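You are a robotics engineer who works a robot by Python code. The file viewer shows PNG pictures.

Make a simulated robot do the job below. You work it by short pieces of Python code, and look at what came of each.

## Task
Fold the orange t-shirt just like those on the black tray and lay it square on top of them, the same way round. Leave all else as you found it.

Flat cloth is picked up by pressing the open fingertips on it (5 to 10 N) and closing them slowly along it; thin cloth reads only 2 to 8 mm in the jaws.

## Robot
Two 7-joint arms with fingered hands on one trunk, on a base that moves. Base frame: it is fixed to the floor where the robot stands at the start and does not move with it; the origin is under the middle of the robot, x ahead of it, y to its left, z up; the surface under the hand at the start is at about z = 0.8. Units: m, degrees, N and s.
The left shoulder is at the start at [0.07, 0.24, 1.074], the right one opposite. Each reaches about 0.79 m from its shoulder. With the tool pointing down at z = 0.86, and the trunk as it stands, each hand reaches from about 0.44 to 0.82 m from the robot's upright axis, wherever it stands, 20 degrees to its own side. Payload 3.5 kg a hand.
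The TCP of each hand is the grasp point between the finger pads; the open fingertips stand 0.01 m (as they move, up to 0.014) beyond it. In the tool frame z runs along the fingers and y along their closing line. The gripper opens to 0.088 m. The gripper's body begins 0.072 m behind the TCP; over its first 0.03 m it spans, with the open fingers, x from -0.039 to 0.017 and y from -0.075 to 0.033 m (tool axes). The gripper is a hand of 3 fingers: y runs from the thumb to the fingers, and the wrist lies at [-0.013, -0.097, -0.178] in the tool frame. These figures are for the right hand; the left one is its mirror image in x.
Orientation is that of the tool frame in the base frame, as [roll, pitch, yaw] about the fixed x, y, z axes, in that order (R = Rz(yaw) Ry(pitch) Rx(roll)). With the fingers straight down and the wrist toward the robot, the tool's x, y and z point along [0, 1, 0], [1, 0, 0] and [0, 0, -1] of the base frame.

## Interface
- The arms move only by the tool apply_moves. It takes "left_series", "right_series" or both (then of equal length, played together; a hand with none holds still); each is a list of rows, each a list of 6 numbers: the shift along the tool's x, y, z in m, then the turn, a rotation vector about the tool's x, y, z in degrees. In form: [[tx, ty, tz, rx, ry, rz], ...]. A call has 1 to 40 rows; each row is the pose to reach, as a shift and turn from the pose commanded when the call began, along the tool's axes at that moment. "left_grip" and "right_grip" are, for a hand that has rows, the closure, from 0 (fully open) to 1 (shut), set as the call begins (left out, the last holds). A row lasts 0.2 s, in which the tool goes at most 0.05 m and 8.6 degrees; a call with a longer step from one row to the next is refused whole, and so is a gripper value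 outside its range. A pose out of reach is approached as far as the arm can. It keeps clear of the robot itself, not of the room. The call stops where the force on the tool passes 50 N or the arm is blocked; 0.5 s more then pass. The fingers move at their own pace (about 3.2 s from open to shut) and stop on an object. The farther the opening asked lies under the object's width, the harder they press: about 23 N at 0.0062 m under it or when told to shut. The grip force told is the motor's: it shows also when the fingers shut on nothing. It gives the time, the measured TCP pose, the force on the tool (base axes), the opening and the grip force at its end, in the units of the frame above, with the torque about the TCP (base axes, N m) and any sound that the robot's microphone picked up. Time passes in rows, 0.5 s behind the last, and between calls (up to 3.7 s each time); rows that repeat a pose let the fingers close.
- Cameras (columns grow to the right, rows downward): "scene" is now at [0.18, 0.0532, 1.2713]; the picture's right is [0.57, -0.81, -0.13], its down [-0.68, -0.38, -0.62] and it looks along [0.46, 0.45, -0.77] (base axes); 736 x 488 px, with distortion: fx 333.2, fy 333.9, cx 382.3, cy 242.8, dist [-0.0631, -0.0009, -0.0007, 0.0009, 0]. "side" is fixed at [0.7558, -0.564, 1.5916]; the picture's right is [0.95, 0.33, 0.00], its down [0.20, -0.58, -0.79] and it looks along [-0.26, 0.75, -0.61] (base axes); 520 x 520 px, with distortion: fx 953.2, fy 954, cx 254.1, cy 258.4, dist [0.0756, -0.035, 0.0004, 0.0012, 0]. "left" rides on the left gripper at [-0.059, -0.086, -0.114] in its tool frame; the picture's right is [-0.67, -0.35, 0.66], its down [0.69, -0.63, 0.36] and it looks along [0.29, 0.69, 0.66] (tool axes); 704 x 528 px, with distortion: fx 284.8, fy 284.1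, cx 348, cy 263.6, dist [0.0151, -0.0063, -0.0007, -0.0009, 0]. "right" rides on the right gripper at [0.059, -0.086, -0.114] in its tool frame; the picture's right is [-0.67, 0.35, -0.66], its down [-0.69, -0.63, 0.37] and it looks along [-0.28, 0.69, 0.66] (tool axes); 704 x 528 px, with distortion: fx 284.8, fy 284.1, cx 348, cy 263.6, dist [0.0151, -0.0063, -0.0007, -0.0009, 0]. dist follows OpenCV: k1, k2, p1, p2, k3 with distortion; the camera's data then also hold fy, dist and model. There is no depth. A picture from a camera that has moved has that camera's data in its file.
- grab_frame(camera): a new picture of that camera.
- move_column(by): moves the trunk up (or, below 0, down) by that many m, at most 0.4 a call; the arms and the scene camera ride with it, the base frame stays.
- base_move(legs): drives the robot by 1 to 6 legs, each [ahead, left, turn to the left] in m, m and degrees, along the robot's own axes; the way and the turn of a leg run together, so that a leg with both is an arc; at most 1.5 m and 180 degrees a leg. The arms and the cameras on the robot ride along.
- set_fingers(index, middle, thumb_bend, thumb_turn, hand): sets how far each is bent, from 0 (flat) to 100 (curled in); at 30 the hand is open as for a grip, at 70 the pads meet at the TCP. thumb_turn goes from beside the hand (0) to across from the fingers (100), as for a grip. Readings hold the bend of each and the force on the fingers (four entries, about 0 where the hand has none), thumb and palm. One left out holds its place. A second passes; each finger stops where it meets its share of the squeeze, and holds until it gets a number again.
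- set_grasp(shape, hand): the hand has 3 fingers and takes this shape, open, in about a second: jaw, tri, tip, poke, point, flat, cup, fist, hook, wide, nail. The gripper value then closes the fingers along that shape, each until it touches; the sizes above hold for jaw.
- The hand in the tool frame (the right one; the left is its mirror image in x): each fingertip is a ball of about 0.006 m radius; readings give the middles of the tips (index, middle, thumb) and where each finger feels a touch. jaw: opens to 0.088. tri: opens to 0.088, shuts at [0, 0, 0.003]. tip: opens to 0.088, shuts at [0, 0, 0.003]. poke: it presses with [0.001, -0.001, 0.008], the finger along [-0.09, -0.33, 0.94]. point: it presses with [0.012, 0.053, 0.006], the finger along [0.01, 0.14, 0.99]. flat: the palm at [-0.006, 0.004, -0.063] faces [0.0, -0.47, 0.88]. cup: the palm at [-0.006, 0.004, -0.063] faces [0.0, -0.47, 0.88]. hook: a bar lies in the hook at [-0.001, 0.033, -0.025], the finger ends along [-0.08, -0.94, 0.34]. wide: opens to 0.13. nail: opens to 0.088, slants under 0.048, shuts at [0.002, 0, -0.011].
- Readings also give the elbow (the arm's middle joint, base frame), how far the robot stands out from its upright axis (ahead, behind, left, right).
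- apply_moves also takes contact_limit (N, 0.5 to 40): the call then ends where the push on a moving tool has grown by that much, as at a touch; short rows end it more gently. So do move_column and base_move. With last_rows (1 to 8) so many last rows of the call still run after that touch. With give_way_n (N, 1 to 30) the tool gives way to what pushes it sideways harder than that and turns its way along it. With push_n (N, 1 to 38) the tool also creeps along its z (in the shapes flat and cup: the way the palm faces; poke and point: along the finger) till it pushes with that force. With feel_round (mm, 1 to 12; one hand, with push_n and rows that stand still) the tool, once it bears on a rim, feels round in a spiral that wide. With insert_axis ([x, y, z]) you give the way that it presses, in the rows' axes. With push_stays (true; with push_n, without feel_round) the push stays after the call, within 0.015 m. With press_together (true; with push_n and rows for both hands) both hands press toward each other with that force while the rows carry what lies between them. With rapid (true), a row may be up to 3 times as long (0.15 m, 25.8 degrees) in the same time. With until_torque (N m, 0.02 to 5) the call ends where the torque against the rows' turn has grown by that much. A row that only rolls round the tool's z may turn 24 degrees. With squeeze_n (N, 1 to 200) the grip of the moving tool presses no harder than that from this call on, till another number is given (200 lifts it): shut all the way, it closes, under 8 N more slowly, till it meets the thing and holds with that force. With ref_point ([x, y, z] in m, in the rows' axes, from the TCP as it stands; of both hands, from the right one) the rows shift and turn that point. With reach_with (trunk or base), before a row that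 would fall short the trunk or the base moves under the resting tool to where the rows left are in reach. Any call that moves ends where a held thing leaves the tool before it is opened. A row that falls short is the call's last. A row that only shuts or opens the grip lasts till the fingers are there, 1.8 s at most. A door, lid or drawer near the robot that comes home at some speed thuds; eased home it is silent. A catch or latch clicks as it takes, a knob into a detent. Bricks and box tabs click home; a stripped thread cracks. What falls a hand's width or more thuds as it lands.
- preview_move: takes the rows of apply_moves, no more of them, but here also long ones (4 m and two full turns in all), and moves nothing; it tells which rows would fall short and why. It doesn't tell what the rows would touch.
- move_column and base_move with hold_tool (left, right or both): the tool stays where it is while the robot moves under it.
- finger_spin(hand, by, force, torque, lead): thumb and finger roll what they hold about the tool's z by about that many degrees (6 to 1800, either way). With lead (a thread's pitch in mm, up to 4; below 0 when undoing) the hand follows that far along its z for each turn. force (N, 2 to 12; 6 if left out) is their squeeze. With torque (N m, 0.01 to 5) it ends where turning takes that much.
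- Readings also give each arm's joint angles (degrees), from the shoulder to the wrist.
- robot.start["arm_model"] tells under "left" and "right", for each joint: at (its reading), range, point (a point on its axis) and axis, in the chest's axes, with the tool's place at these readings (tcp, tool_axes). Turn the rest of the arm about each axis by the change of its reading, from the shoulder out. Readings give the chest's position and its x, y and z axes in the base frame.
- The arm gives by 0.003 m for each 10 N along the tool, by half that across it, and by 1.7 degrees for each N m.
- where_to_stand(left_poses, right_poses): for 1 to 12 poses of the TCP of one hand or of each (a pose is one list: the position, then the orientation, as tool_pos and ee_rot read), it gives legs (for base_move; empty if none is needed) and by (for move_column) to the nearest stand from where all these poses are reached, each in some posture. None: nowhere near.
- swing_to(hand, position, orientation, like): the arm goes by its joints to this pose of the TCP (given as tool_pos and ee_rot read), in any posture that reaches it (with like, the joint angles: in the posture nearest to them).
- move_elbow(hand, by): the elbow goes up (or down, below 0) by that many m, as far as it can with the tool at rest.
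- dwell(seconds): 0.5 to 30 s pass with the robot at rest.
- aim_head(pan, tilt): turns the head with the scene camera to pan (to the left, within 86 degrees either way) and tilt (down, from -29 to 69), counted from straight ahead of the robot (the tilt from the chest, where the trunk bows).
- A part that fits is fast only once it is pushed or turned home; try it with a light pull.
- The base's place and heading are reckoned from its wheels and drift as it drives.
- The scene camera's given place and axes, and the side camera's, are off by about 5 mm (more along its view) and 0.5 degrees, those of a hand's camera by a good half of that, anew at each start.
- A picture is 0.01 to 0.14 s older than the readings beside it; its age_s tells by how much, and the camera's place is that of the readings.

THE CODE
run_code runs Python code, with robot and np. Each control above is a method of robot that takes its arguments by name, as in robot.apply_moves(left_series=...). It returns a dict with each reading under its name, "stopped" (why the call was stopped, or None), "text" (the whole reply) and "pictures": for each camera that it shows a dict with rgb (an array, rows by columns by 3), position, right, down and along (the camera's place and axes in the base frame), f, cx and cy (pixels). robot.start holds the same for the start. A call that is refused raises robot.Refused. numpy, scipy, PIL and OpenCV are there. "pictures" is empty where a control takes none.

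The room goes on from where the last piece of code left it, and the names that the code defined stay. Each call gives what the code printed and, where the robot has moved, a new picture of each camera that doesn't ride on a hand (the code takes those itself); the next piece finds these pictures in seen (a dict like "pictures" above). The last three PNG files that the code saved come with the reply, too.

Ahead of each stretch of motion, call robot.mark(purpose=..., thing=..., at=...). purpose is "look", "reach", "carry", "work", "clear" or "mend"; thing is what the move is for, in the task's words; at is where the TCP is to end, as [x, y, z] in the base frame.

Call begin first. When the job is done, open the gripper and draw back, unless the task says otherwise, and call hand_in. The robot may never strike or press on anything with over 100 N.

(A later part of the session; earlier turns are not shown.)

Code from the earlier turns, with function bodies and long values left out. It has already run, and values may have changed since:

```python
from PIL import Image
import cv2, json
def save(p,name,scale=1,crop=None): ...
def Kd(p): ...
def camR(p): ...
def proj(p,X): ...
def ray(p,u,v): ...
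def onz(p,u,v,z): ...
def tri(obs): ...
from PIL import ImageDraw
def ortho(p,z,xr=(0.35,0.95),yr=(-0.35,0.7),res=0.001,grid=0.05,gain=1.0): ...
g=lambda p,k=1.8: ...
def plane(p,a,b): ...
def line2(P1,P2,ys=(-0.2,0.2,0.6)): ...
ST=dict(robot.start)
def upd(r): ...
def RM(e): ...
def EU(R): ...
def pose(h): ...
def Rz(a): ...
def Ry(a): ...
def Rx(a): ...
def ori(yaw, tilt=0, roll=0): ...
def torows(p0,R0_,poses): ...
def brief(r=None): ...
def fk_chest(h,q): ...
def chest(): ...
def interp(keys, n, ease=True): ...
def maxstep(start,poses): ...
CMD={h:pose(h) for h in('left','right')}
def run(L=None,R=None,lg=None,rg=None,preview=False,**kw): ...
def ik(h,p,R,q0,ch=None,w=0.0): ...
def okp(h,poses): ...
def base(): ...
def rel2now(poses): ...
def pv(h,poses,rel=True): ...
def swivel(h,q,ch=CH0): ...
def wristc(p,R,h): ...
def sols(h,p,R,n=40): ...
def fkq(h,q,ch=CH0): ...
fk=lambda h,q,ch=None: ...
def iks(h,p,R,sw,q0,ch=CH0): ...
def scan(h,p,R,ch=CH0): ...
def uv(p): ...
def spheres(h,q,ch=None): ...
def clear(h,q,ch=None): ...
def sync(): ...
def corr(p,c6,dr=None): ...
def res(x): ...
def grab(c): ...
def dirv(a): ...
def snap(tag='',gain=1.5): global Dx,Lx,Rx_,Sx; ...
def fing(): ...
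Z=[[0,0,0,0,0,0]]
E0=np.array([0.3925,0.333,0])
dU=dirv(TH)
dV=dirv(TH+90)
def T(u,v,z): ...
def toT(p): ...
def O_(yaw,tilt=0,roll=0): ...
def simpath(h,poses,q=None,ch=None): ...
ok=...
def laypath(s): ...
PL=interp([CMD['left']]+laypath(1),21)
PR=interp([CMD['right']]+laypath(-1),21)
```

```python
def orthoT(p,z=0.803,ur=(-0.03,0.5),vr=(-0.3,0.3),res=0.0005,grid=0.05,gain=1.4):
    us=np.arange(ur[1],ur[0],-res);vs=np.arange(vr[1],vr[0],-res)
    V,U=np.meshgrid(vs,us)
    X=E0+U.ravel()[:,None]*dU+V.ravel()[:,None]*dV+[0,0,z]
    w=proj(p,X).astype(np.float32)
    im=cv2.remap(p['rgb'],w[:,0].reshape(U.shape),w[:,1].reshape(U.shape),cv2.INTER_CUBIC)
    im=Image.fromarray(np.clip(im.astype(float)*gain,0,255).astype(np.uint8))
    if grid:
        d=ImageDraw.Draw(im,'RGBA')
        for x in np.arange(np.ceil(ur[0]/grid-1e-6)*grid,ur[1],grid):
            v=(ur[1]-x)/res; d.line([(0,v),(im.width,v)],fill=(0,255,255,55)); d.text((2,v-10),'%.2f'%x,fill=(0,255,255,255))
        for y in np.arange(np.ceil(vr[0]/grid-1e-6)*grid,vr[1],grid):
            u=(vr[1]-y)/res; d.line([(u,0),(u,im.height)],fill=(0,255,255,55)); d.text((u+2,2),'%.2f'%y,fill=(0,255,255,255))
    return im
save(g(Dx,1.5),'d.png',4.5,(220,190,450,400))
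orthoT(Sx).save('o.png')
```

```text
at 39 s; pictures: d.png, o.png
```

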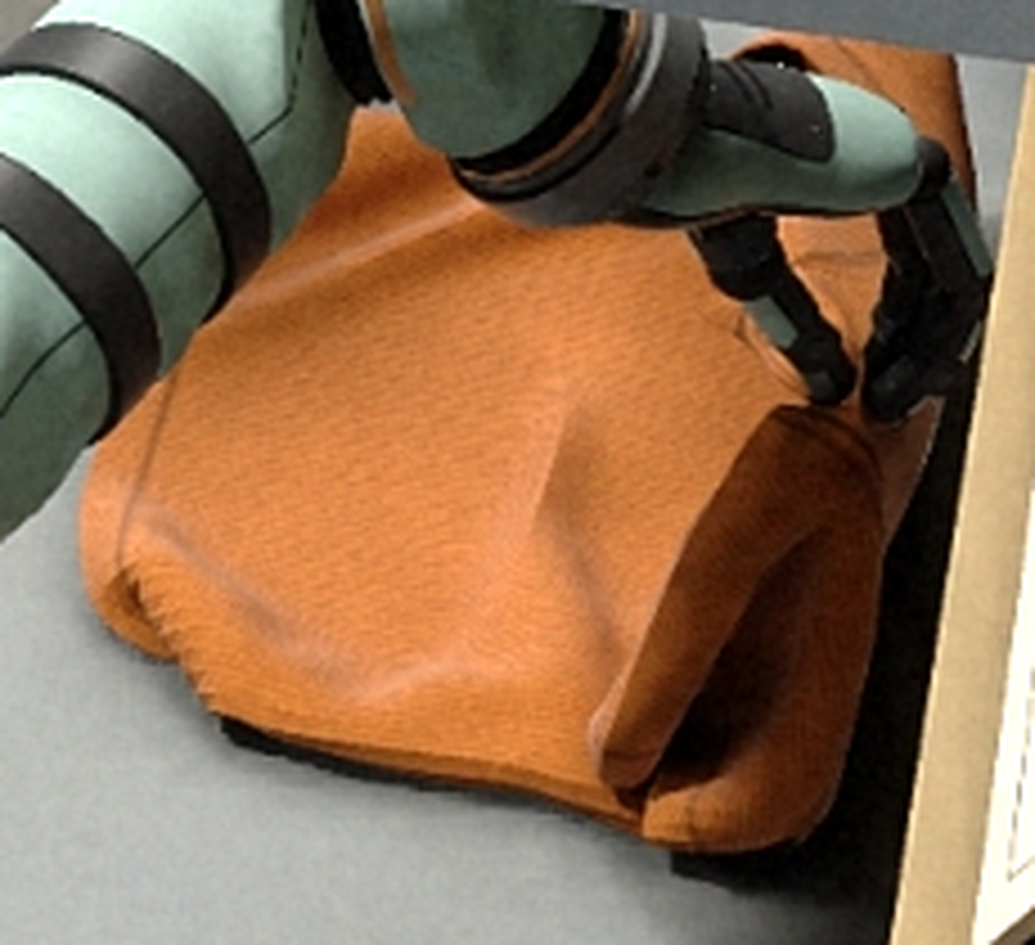

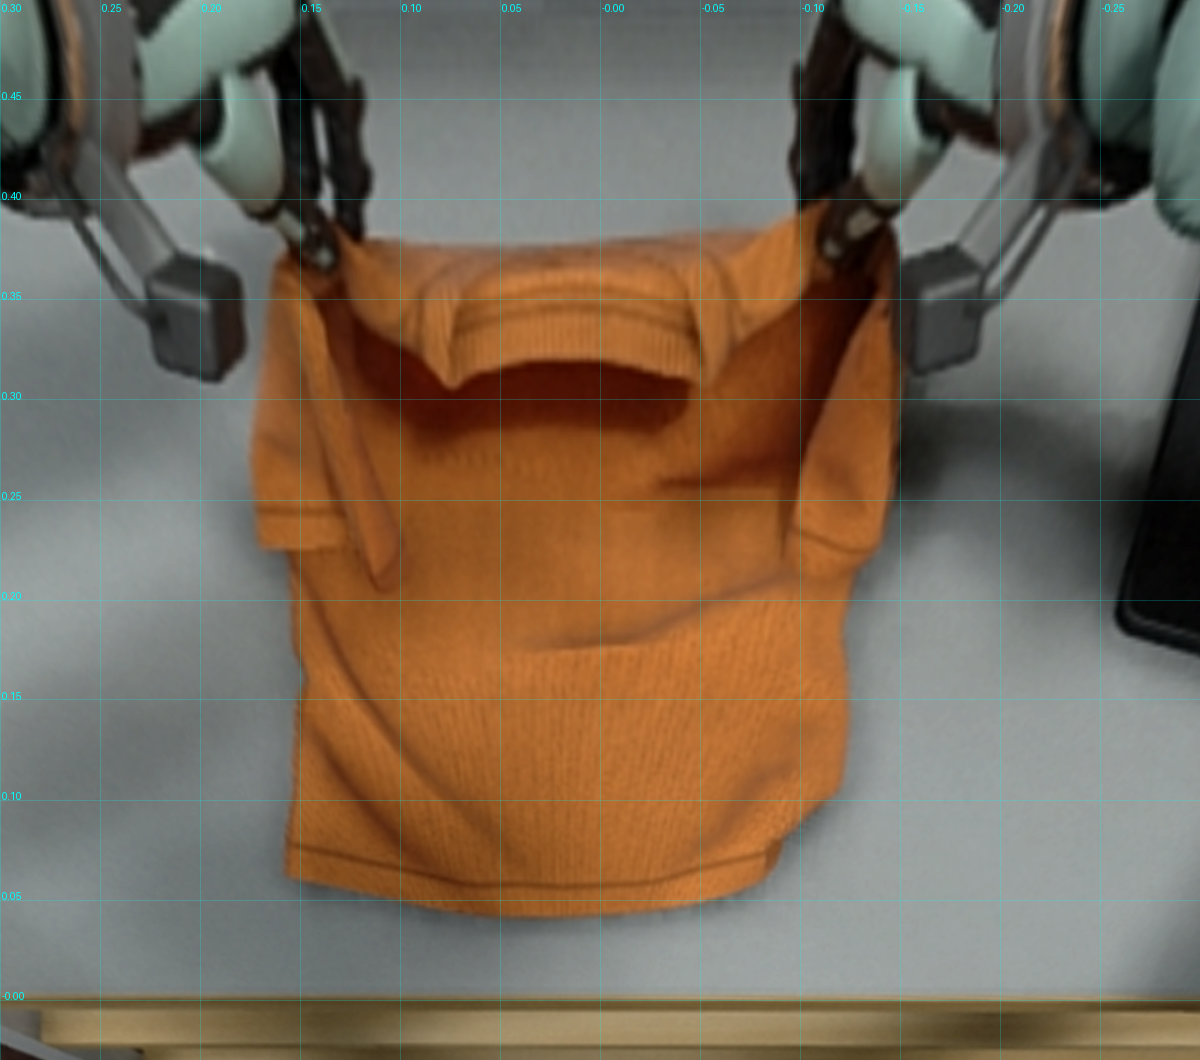

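```python
def laypath(s):
    yw=-s*27
    return [(T(0.32,s*0.10+0.012,0.868),O_(yw,0)),(T(0.39,s*0.102+0.012,0.821),O_(yw,-12))]
PL=interp([CMD['left']]+laypath(1),13);PR=interp([CMD['right']]+laypath(-1),13)
print(simpath('left',PL)[0][-3:],simpath('right',PR)[0][-3:])
r=run(PL,PR,preview=True)
if 'every row' in r['text']:
    r=run(PL,PR);fing();snap();orthoT(Sx).save('o.png')
```

```text
[(np.float64(0.059), np.float64(0.0)), (np.float64(0.061), np.float64(0.0)), (np.float64(0.061), np.float64(0.003))] [(np.float64(0.059), np.float64(0.0)), (np.float64(0.059), np.float64(0.0)), (np.float64(0.061), np.float64(0.005))]
left hand would fall short: row 13 (row 13: the arm is stretched; short by 0.005 m and 1.0 degrees; the last pose is in reach with the trunk moved by -0.1 m; with reach_with the robot looks for a place from which the rows are in reach)
right hand would fall short: row 13 (row 13: the arm is stretched; short by 0.008 m and 1.0 degrees; the last pose is in reach with the trunk moved by -0.1 m; with reach_with the robot looks for a place from which the rows are in reach)
left fingertips at the last pose, as now bent (base frame): [[0.783, 0.465, 0.816], [0.781, 0.484, 0.819], [0.775, 0.474, 0.82]]
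right fingertips at the last pose, as now bent (base frame): [[0.801, 0.287, 0.816], [0.807, 0.277, 0.817], [0.794, 0.279, 0.821]]
at 39 s; pictures: scene, side
```

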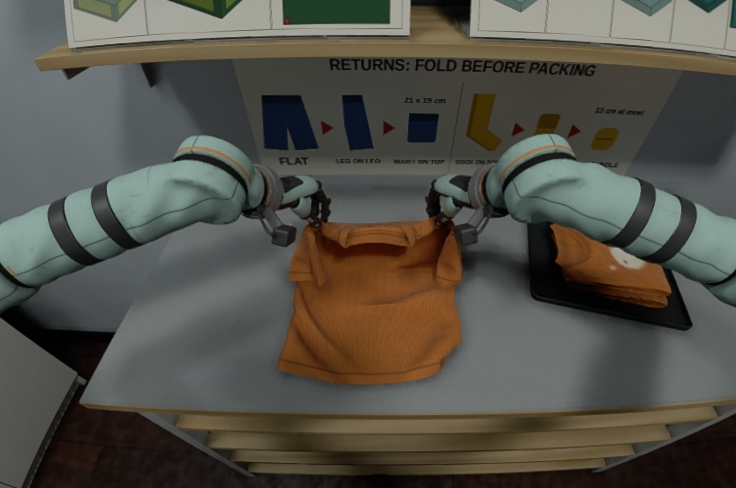

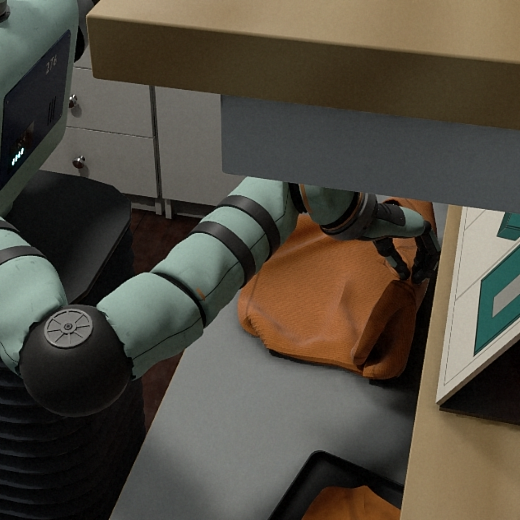

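```python
def laypath(s):
    yw=-s*25
    return [(T(0.32,s*0.10+0.012,0.868),O_(yw,2)),(T(0.388,s*0.102+0.012,0.821),O_(yw,-6))]
PL=interp([CMD['left']]+laypath(1),13);PR=interp([CMD['right']]+laypath(-1),13)
r=run(PL,PR,preview=True)
if 'every row' in r['text']:
    r=run(PL,PR);fing();snap();orthoT(Sx).save('o.png')
```

```text
every row is in reach
left fingertips at the last pose, as now bent (base frame): [[0.782, 0.465, 0.817], [0.779, 0.484, 0.82], [0.773, 0.474, 0.82]]
right fingertips at the last pose, as now bent (base frame): [[0.8, 0.287, 0.818], [0.805, 0.276, 0.818], [0.793, 0.279, 0.821]]
t 42.2 stopped None base [0.05, 0.3038, 4.8] chest [0.0939, 0.3077, 1.0785]
  left [0.7719, 0.4779, 0.8207] [-174.3, 0.3, 69.6] F [-1.9, -2.0, 1.0] gap 0.0 gf 23.6 elb [0.423, 0.6, 1.027] q [87.5, 27.7, -57.1, 39.2, 89.7, -67.1, 20.5]
  right [0.7896, 0.2769, 0.8222] [-174.2, 0.1, 119.9] F [0.7, 0.7, 0.3] gap 0.0028 gf 22.8 elb [0.467, 0.0951, 1.028] q [88.6, 23.9, -55.3, 36.3, 86.7, -67.7, 21.7]
    left ff [0.0, 0.0, 0.1, 0.1, 0.0, 0.1] tips [[-0.0084, 0.0157, 0.0031], [0.0095, 0.0057, 0.0019], [-0.0025, 0.0042, 0.0014]]
    right ff [0.1, 0.0, 0.0, 0.1, 0.1, 0.0] tips [[0.0036, 0.0158, 0.0035], [-0.0092, 0.0156, 0.0028], [0.0002, 0.0034, 0.0]]
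at 43 s; pictures: scene, side, hands.png, o.png
```

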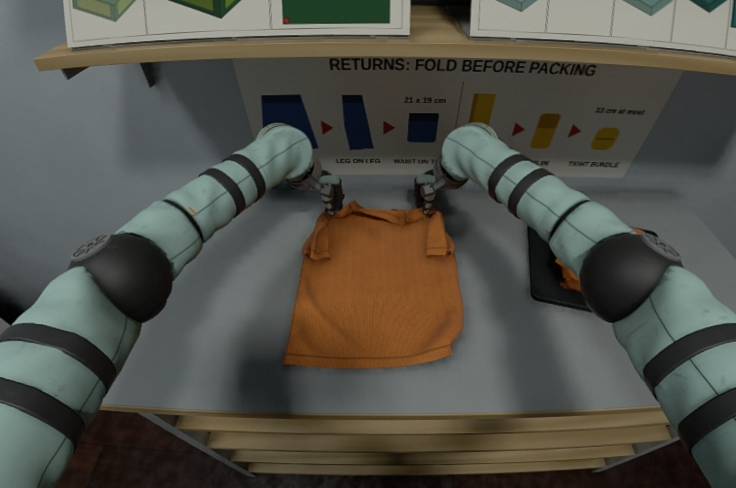

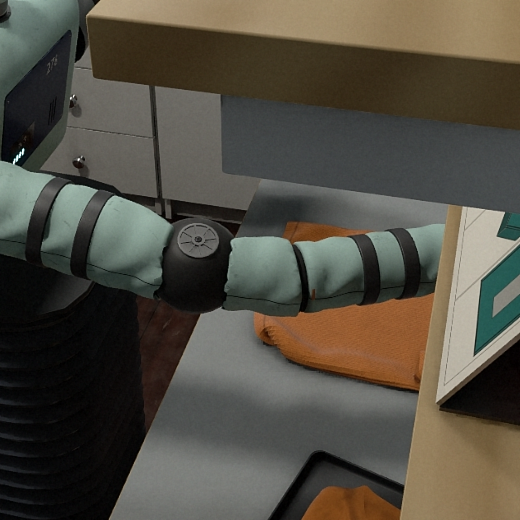

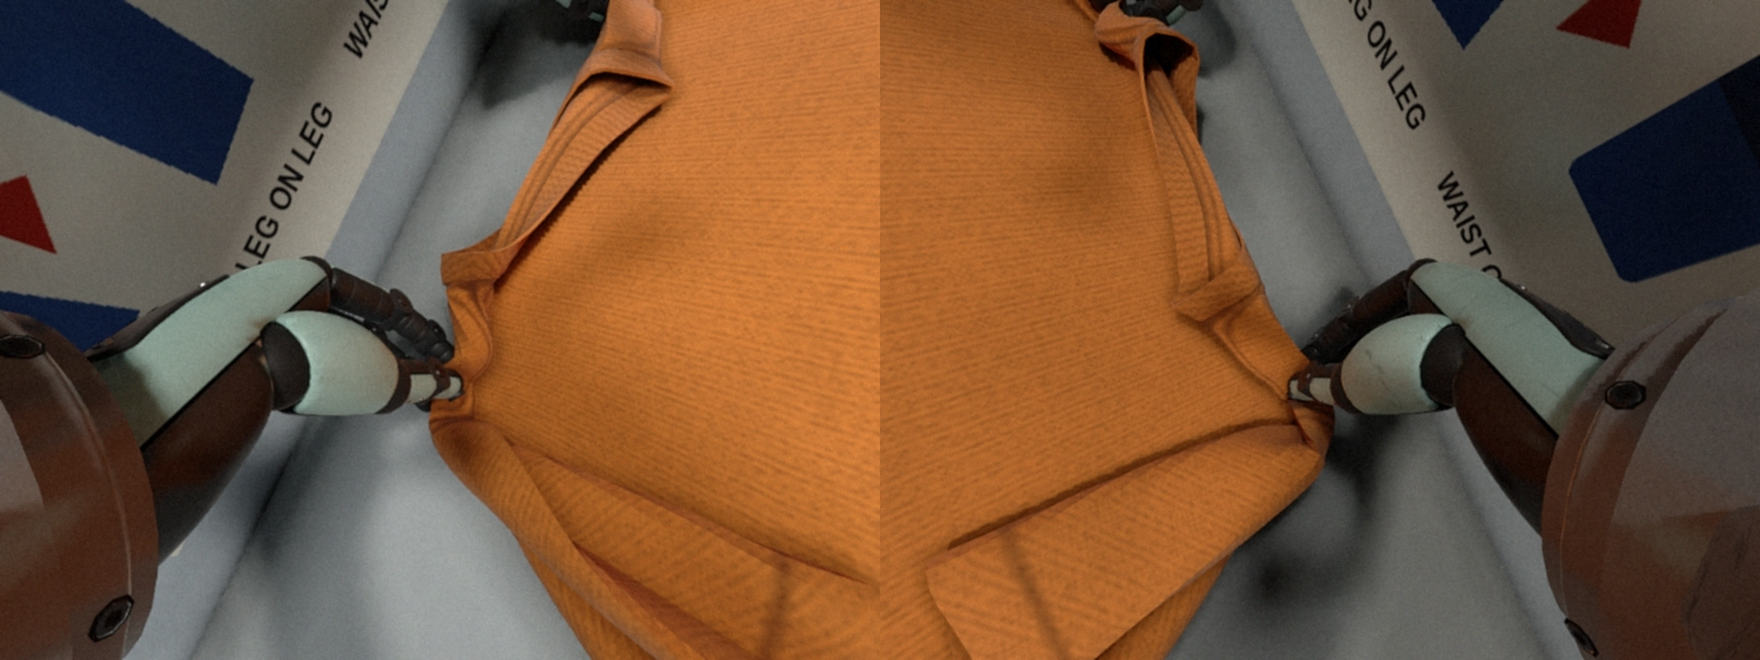

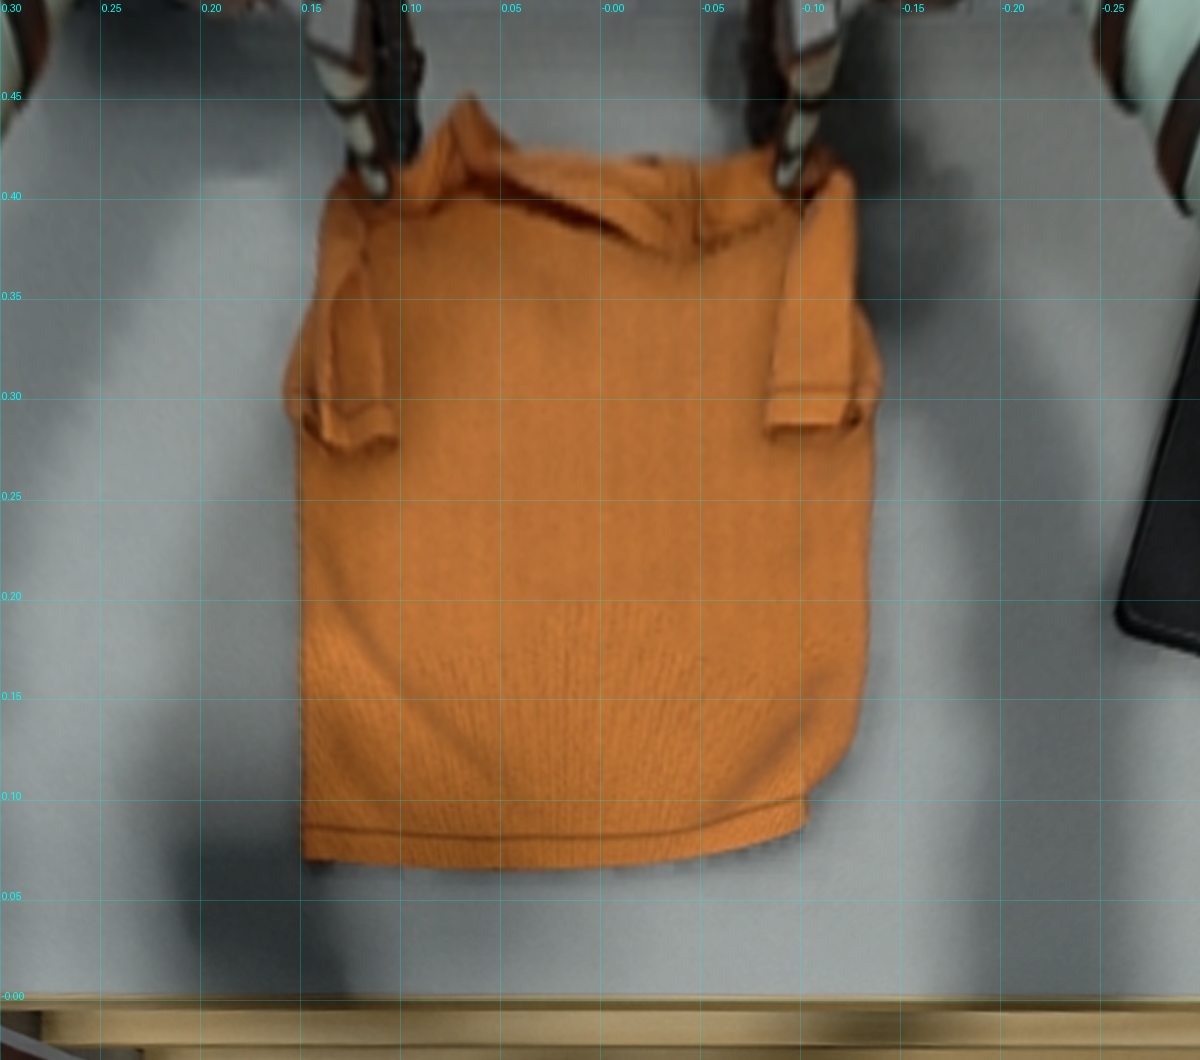

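```python
robot.mark(purpose='clear',thing='orange t-shirt',at=list(map(float,T(0.37,0.14,0.875))))
def hold(h,n): return [CMD[h]]*n
PL=hold('left',5)+interp([CMD['left'],(T(0.388,0.118,0.845),O_(-25,0)),(T(0.365,0.15,0.875),O_(-28,8))],7)
PR=hold('right',5)+interp([CMD['right'],(T(0.388,-0.094,0.845),O_(25,0)),(T(0.365,-0.126,0.875),O_(28,8))],7)
print(min(simpath('left',PL)[0]))
r=run(PL,PR,lg=0.55,rg=0.55);snap();orthoT(Sx).save('o.png')
```

```text
(np.float64(0.046), np.float64(0.0))
t 46.4 stopped None base [0.05, 0.3038, 4.8] chest [0.0934, 0.3075, 1.0785]
  left [0.7446, 0.5123, 0.8752] [171.7, 0.2, 66.9] F [-1.6, -0.8, -1.8] gap 0.04 gf 0.0 elb [0.38, 0.707, 1.024] q [78.5, 47.7, -53.5, 73.2, 82.0, -58.6, 29.5]
  right [0.7685, 0.2389, 0.8767] [171.8, 0.1, 122.8] F [0.3, 0.3, 0.2] gap 0.0403 gf 0.0 elb [0.449, -0.021, 1.019] q [79.1, 44.2, -52.3, 72.5, 79.1, -61.1, 32.5]
at 46 s; pictures: scene, side, hands.png, o.png
```

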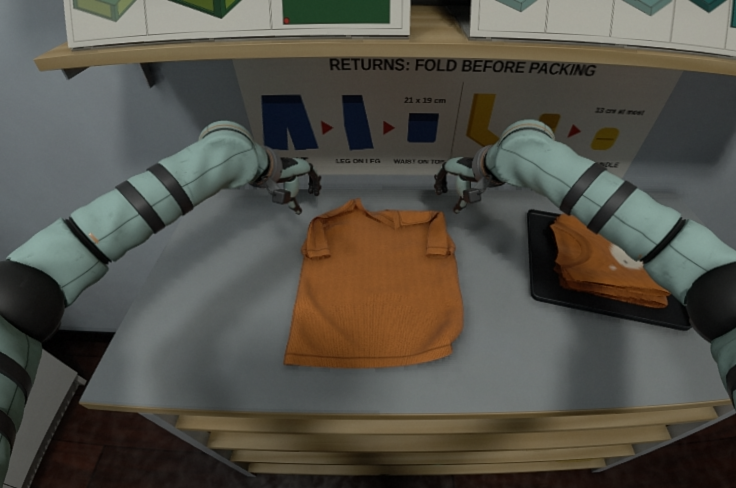

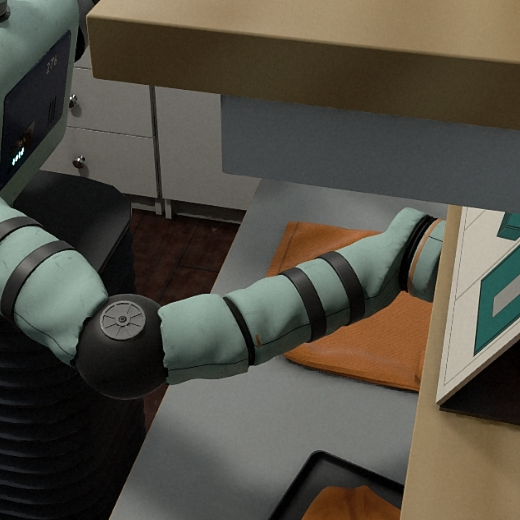

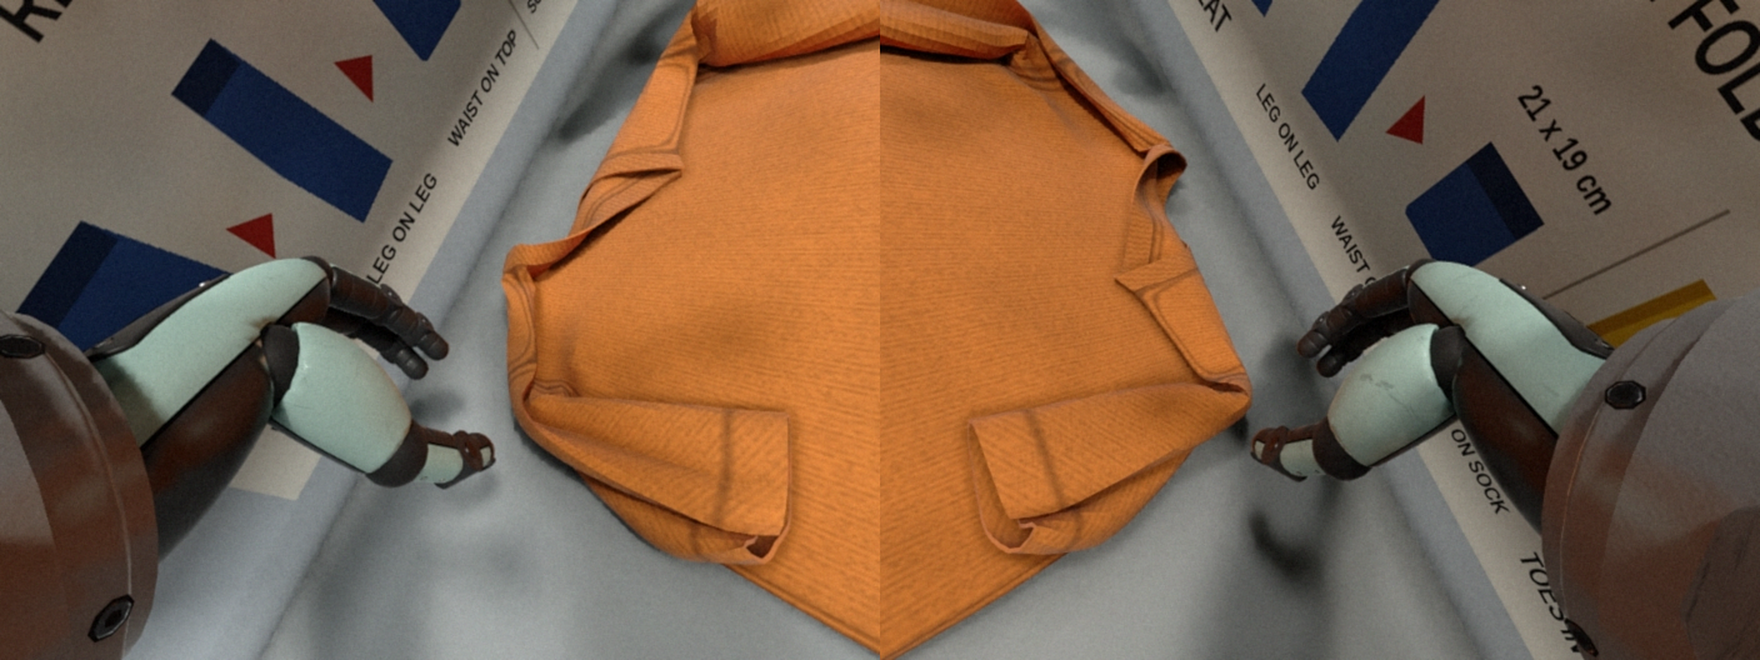

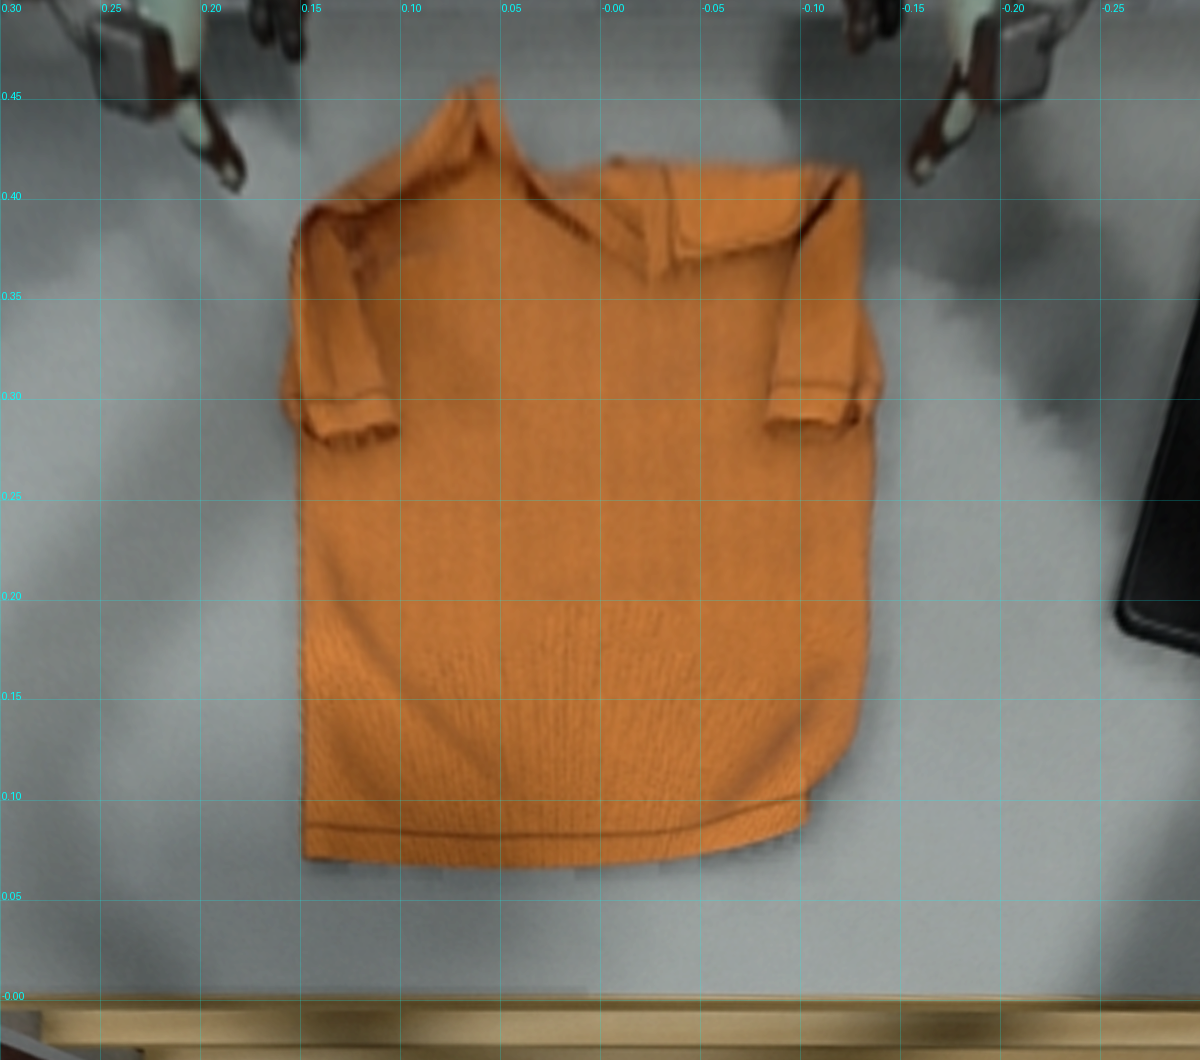

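```python
def two(a,b,name):
    im=Image.new('RGB',(a.width+b.width,max(a.height,b.height)));im.paste(a,(0,0));im.paste(b,(a.width,0));im.save(name)
def crop(p,box,sc,gain=1.6):
    im=Image.fromarray(g(p,gain).astype(np.uint8)).crop(box);return im.resize((int(im.width*sc),int(im.height*sc)),Image.LANCZOS)
two(crop(Lx,(390,240,690,500),3.3),crop(Rx_,(20,240,320,500),3.3),'z.png')
two(orthoT(Lx,0.815,(0.24,0.48),(0.0,0.2),0.00025,0.02),orthoT(Rx_,0.815,(0.24,0.48),(-0.18,0.02),0.00025,0.02),'o.png')
save(g(Sx,1.5),'s.png',8,(290,190,470,275))
```

```text
at 46 s; pictures: z.png, o.png, s.png
```

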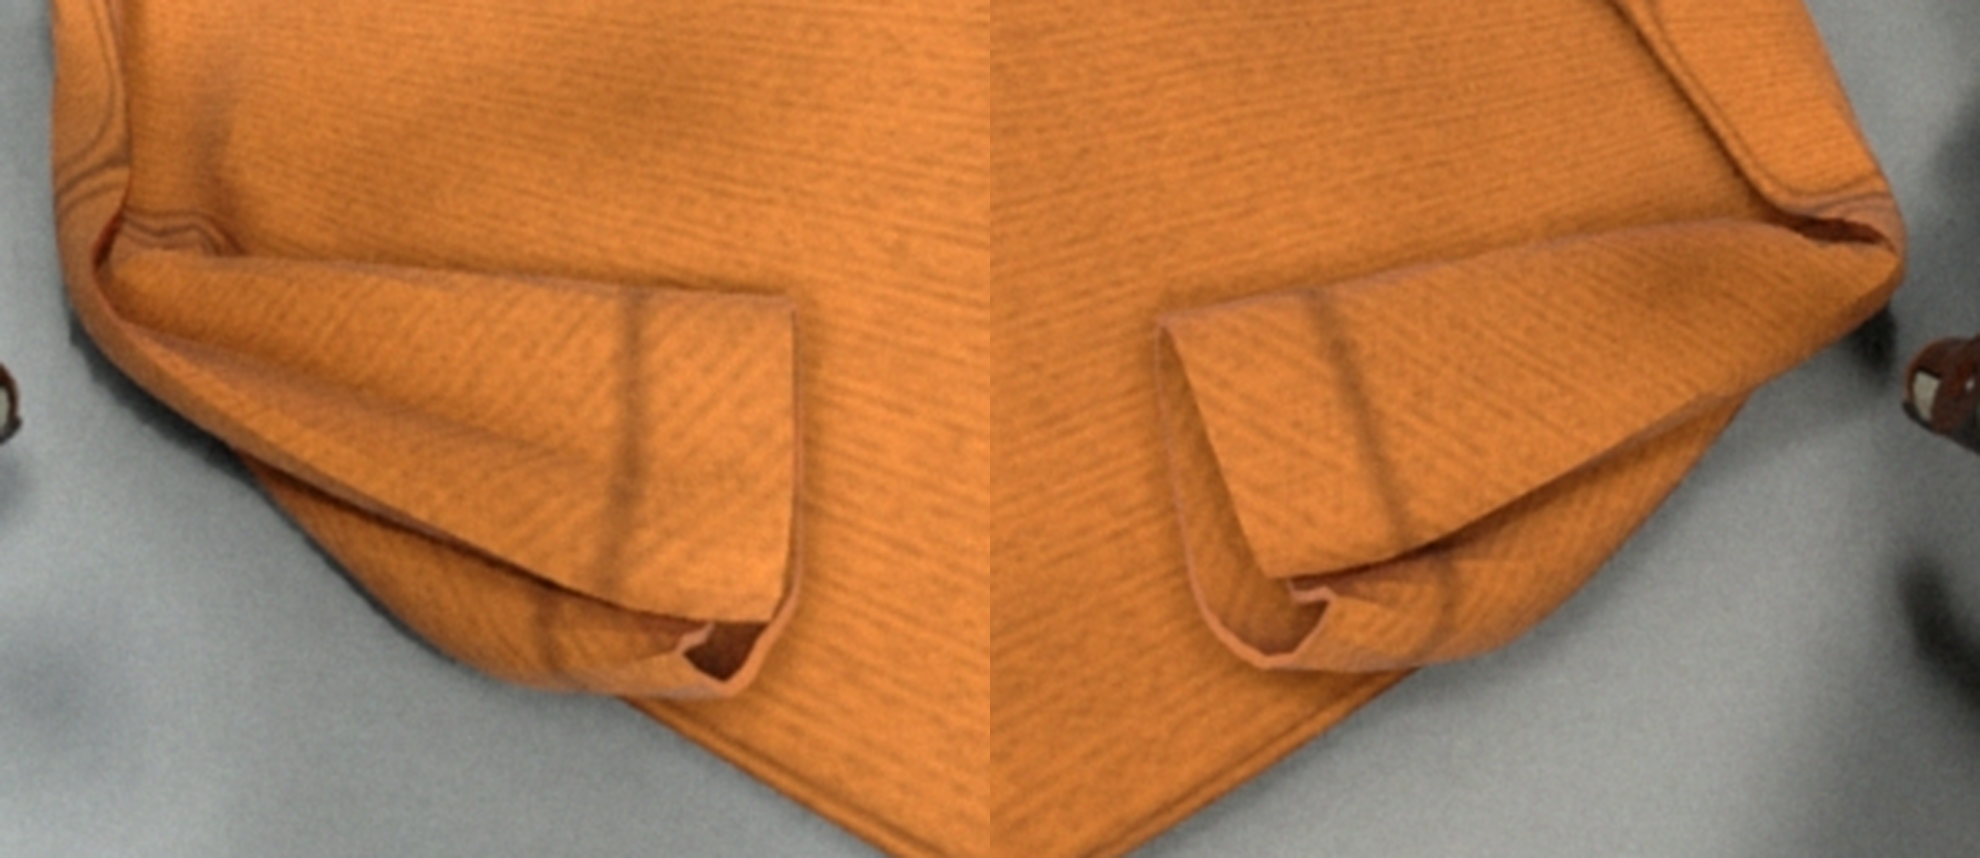

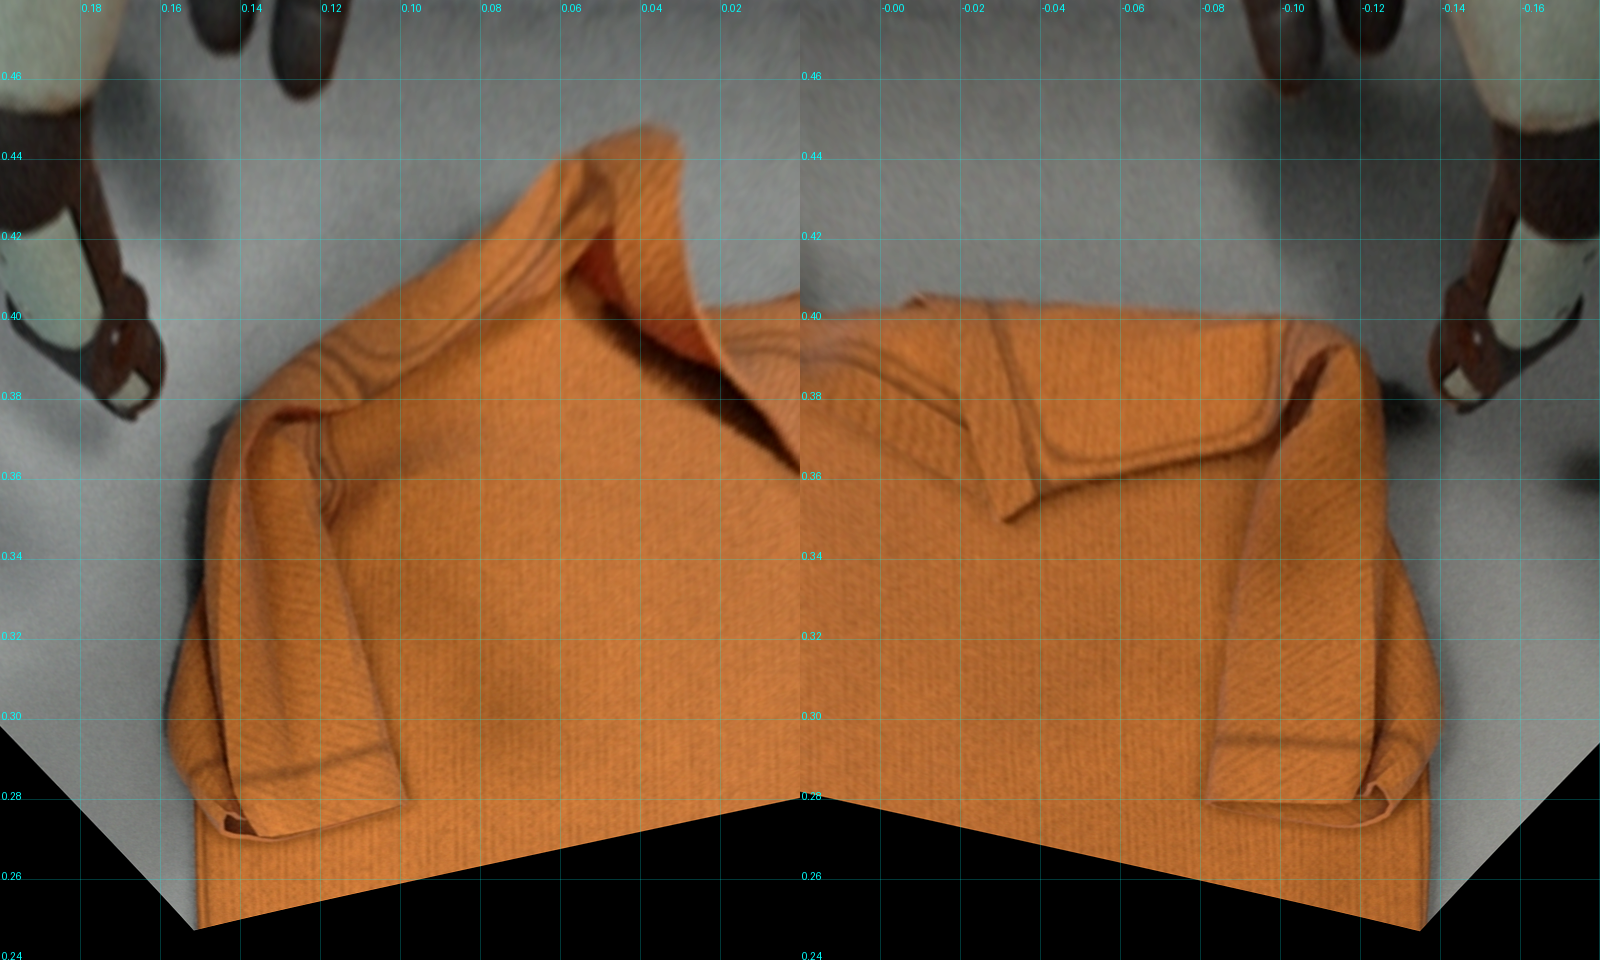

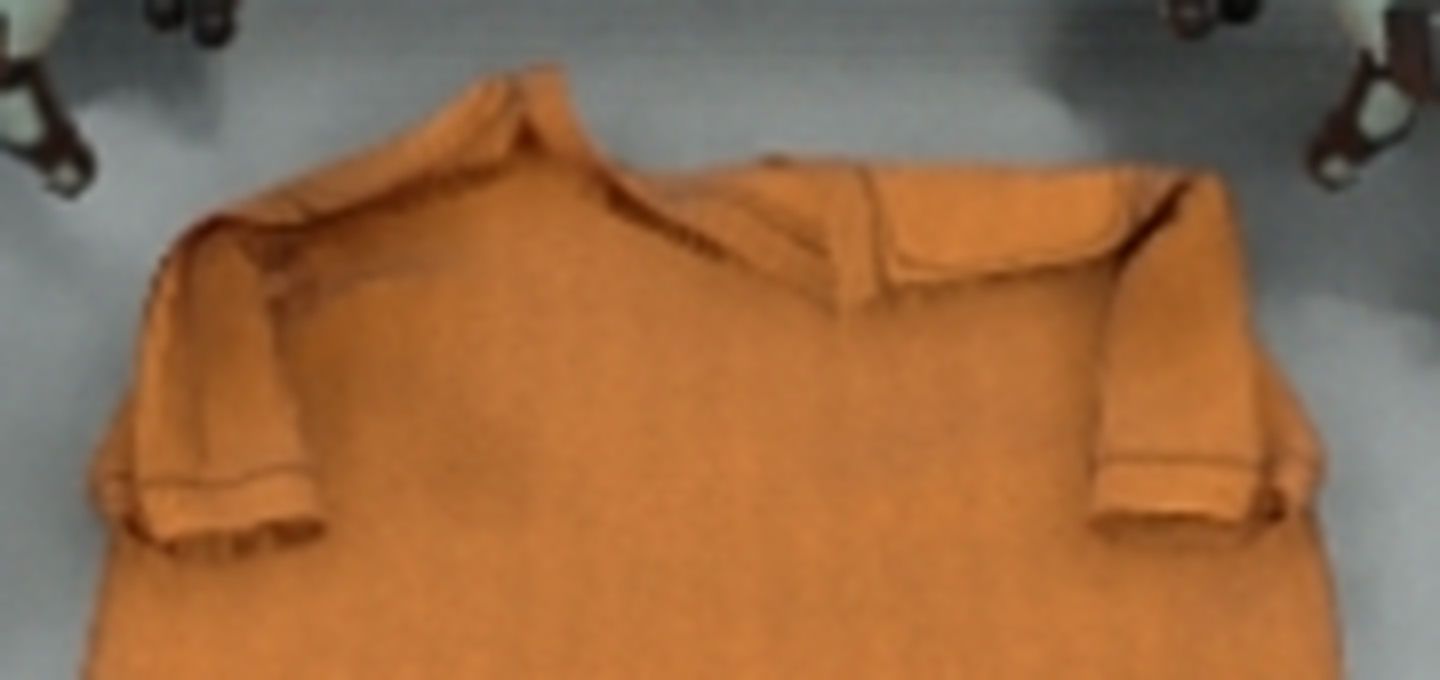

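```python
def triT(obs):
    X,e=tri([(p,u-0.5,v-0.5) for p,u,v in obs]);return np.round(toT(X),4),e
print('L inner',triT([(Lx,629.4,330.9),(Sx,330.75,255.4)]))
print('R inner',triT([(Rx_,72.1,337.6),(Sx,426.6,254)]))
print('R tip',triT([(Rx_,20+(1268-990)/3.3,240+577/3.3),(Sx,290+1250/8,190+512/8)]))
print('collar R',triT([(Rx_,(1116-880)/1.25,279/1.25),(Lx,682/1.25,171/1.25),(Sx,290+845/8,190+315/8)]))
def sweep(s):
    v0=0.007
    return [(T(0.291,v0+s*0.117,0.822),O_(-s*8)),(T(0.305,v0+s*0.168,0.822),O_(-s*30)),(T(0.358,v0+s*0.222,0.822),O_(-s*58))]
for h,s_ in(('left',1),('right',-1)):
    print(pv(h,sweep(s_),rel=False),[tuple(map(float,a)) for a in simpath(h,sweep(s_))[0]])
```

```text
L inner (array([0.2795, 0.0983, 0.8122]), [array([0.8, 1.7]), array([ 0.3, -0.2])])
R inner (array([ 0.2799, -0.0814,  0.8146]), [array([ 0.6, -1.5]), array([0.3, 0.2])])
R tip (array([ 0.2795, -0.1176,  0.8157]), [array([-0. ,  0.1]), array([-0., -0.])])
collar R (array([ 0.3573, -0.025 ,  0.8048]), [array([1.1, 0.1]), array([ 1.3, -0. ]), array([-0.2, -0.1])])
every row is in reach [(0.103, 0.0), (0.091, 0.0), (0.083, 0.0)]
every row is in reach [(0.103, 0.0), (0.091, 0.0), (0.083, 0.0)]
at 46 s; pictures: scene, side
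```

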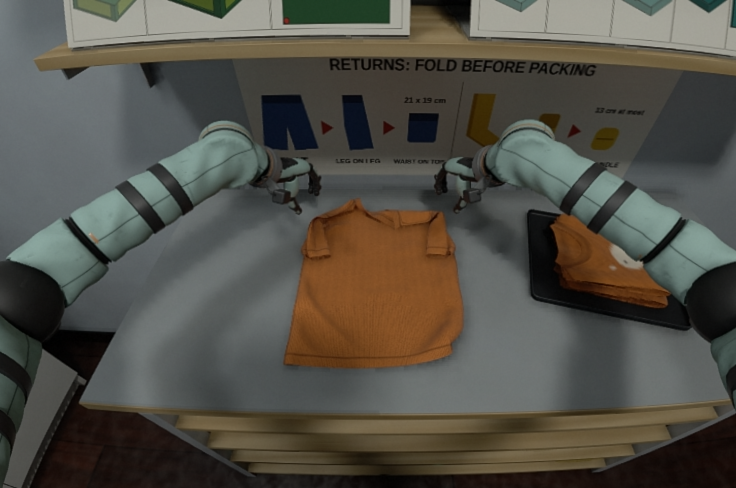

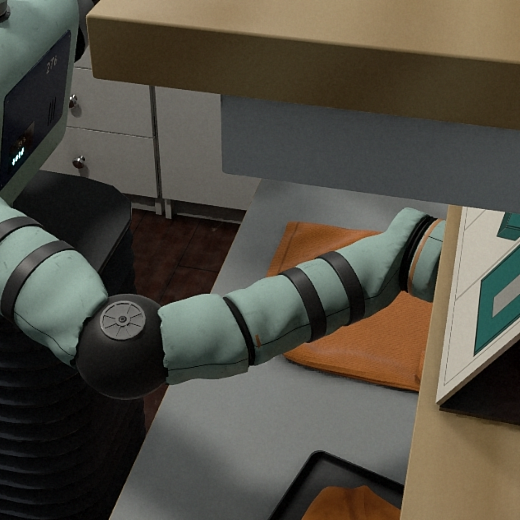

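```python
sync()
sL=T(0.295,0.126,0);sR=T(0.297,-0.108,0)
robot.mark(purpose='reach',thing='orange t-shirt, both sleeves',at=list(map(float,sL+[0,0,0.816])))
PL=interp([CMD['left'],(sL+[0.01,0.003,0.855],O_(-12,2)),(sL+[0,0,0.822],O_(-8))],9);PR=interp([CMD['right'],(sR+[0.01,-0.003,0.855],O_(12,2)),(sR+[0,0,0.822],O_(8))],9)
r=run(PL,PR,lg=0.9,rg=0.9)
robot.mark(purpose='work',thing='orange t-shirt: smooth the sleeves outward',at=list(map(float,T(0.358,0.229,0.81))))
r=upd(robot.apply_moves(left_series=Z*6,right_series=Z*6,push_n=4));brief(r);sync();fing()
snap()
```

```text
t 48.7 stopped None base [0.05, 0.3038, 4.8] chest [0.0935, 0.3075, 1.0779]
  left [0.6751, 0.4846, 0.822] [179.9, 0.0, 86.7] F [-0.3, 0.9, 1.1] gap 0.0076 gf 0.0 elb [0.375, 0.71, 1.011] q [76.7, 48.0, -61.7, 90.8, 69.0, -77.9, 77.2]
  right [0.697, 0.2503, 0.8213] [-180.0, 0.2, 102.9] F [1.2, -1.7, -0.2] gap 0.009 gf 0.1 elb [0.444, -0.025, 1.004] q [76.9, 44.3, -60.6, 88.9, 68.2, -80.5, 78.2]
t 50.4 stopped None base [0.05, 0.3038, 4.8] chest [0.0928, 0.3074, 1.0779]
  left [0.6755, 0.4843, 0.8169] [179.8, 0.0, 86.7] F [-0.7, 0.9, 0.8] gap 0.0076 gf 0.0 elb [0.375, 0.708, 1.009] q [76.2, 47.6, -61.8, 90.2, 68.3, -77.3, 76.9]
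  right [0.6971, 0.2506, 0.8154] [179.9, 0.2, 103.0] F [0.9, -2.5, 4.8] gap 0.0078 gf 0.0 elb [0.443, -0.023, 1.0009] q [76.3, 43.9, -60.7, 88.3, 67.3, -79.7, 77.9]
    left ff [0.1, 0.0, 0.0, 0.0, 0.0, 0.0] tips [[-0.0048, 0.0098, 0.004], [0.0083, 0.0096, 0.0035], [0.0001, -0.0101, 0.0019]]
    right ff [0.1, 0.0, 0.0, 0.1, 0.0, 0.1] tips [[0.0049, 0.0095, 0.0043], [-0.0092, 0.0098, 0.003], [0.0003, -0.0109, 0.0024]]
at 50 s; pictures: scene, side, hands.png
```

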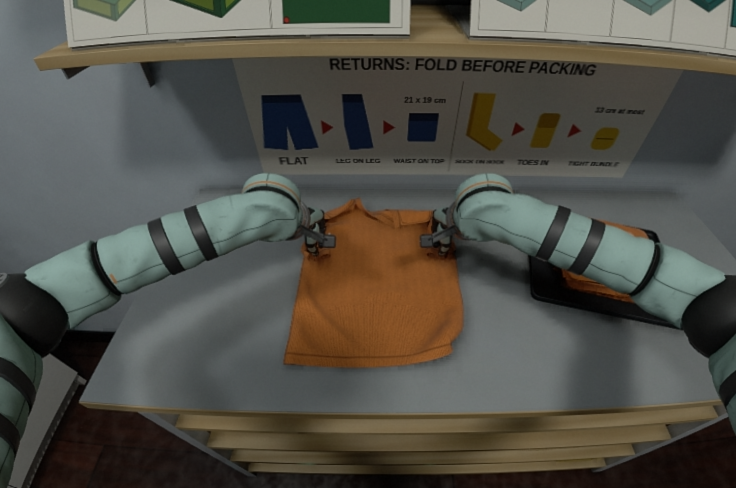

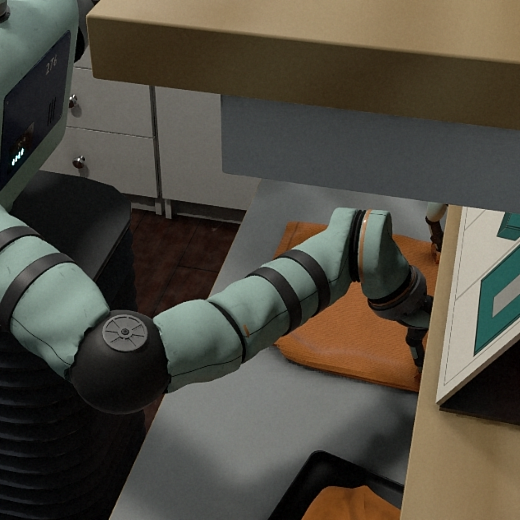

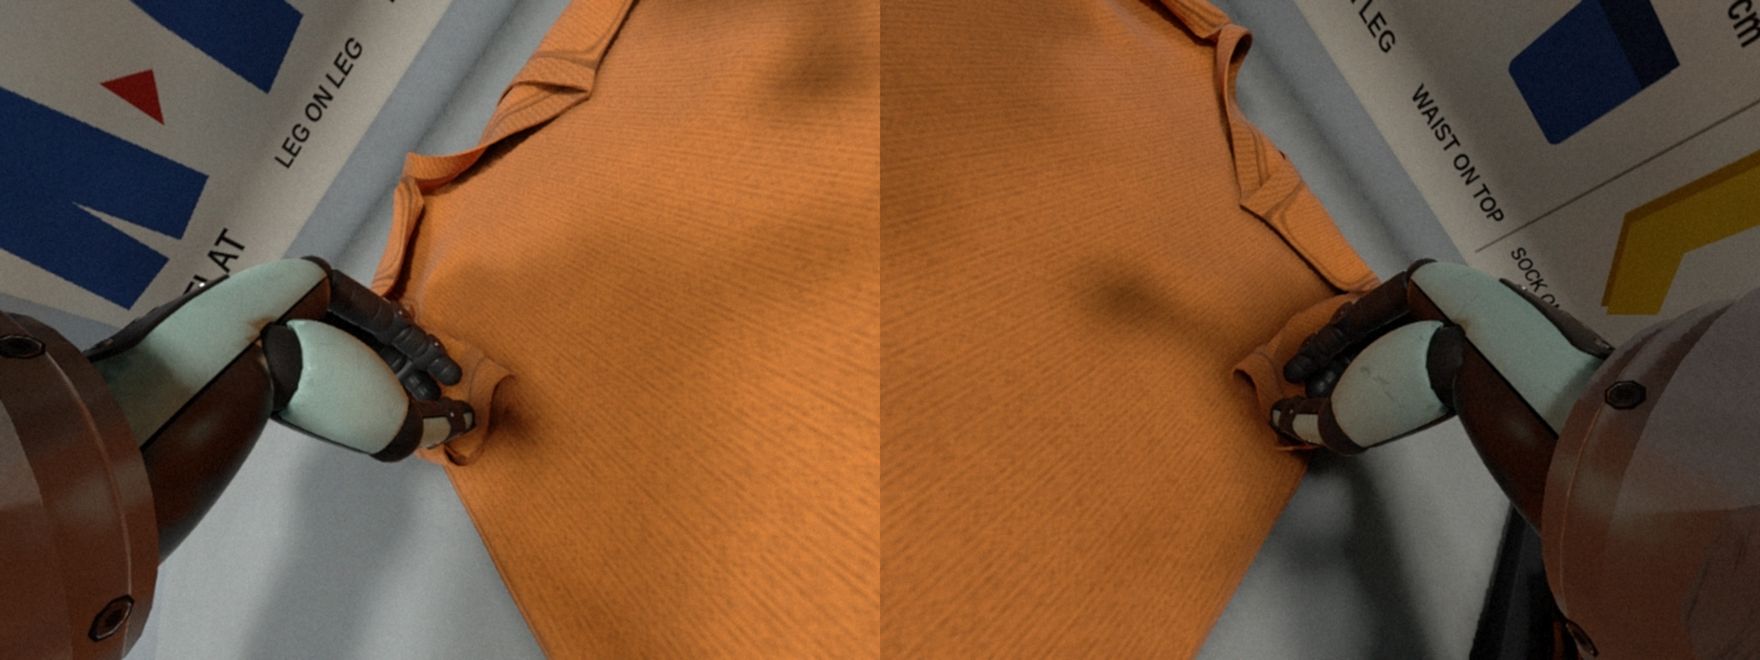

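```python
zl,zr=CMD['left'][0][2],CMD['right'][0][2]
PL=interp([CMD['left'],(T(0.298,0.152,zl-0.003),O_(-18)),(T(0.308,0.178,zl-0.005),O_(-31))],10)
PR=interp([CMD['right'],(T(0.300,-0.134,zr-0.002),O_(18)),(T(0.310,-0.161,zr-0.004),O_(31))],10)
r=run(PL,PR,push_n=4);snap();orthoT(Sx).save('o.png')
```

```text
t 53.0 stopped None base [0.05, 0.3038, 4.8] chest [0.0929, 0.3074, 1.0778]
  left [0.6836, 0.5361, 0.8136] [180.0, 0.3, 64.1] F [-1.4, -1.6, 2.4] gap 0.0094 gf 0.1 elb [0.353, 0.739, 1.011] q [72.6, 54.0, -57.6, 82.8, 85.1, -60.3, 30.3]
  right [0.7152, 0.1988, 0.8119] [179.8, -0.3, 125.6] F [-1.9, -0.5, 0.2] gap 0.006 gf 1.2 elb [0.427, -0.062, 1.003] q [72.4, 51.0, -56.3, 81.7, 83.0, -61.9, 31.9]
at 53 s; pictures: scene, side, hands.png, o.png
```

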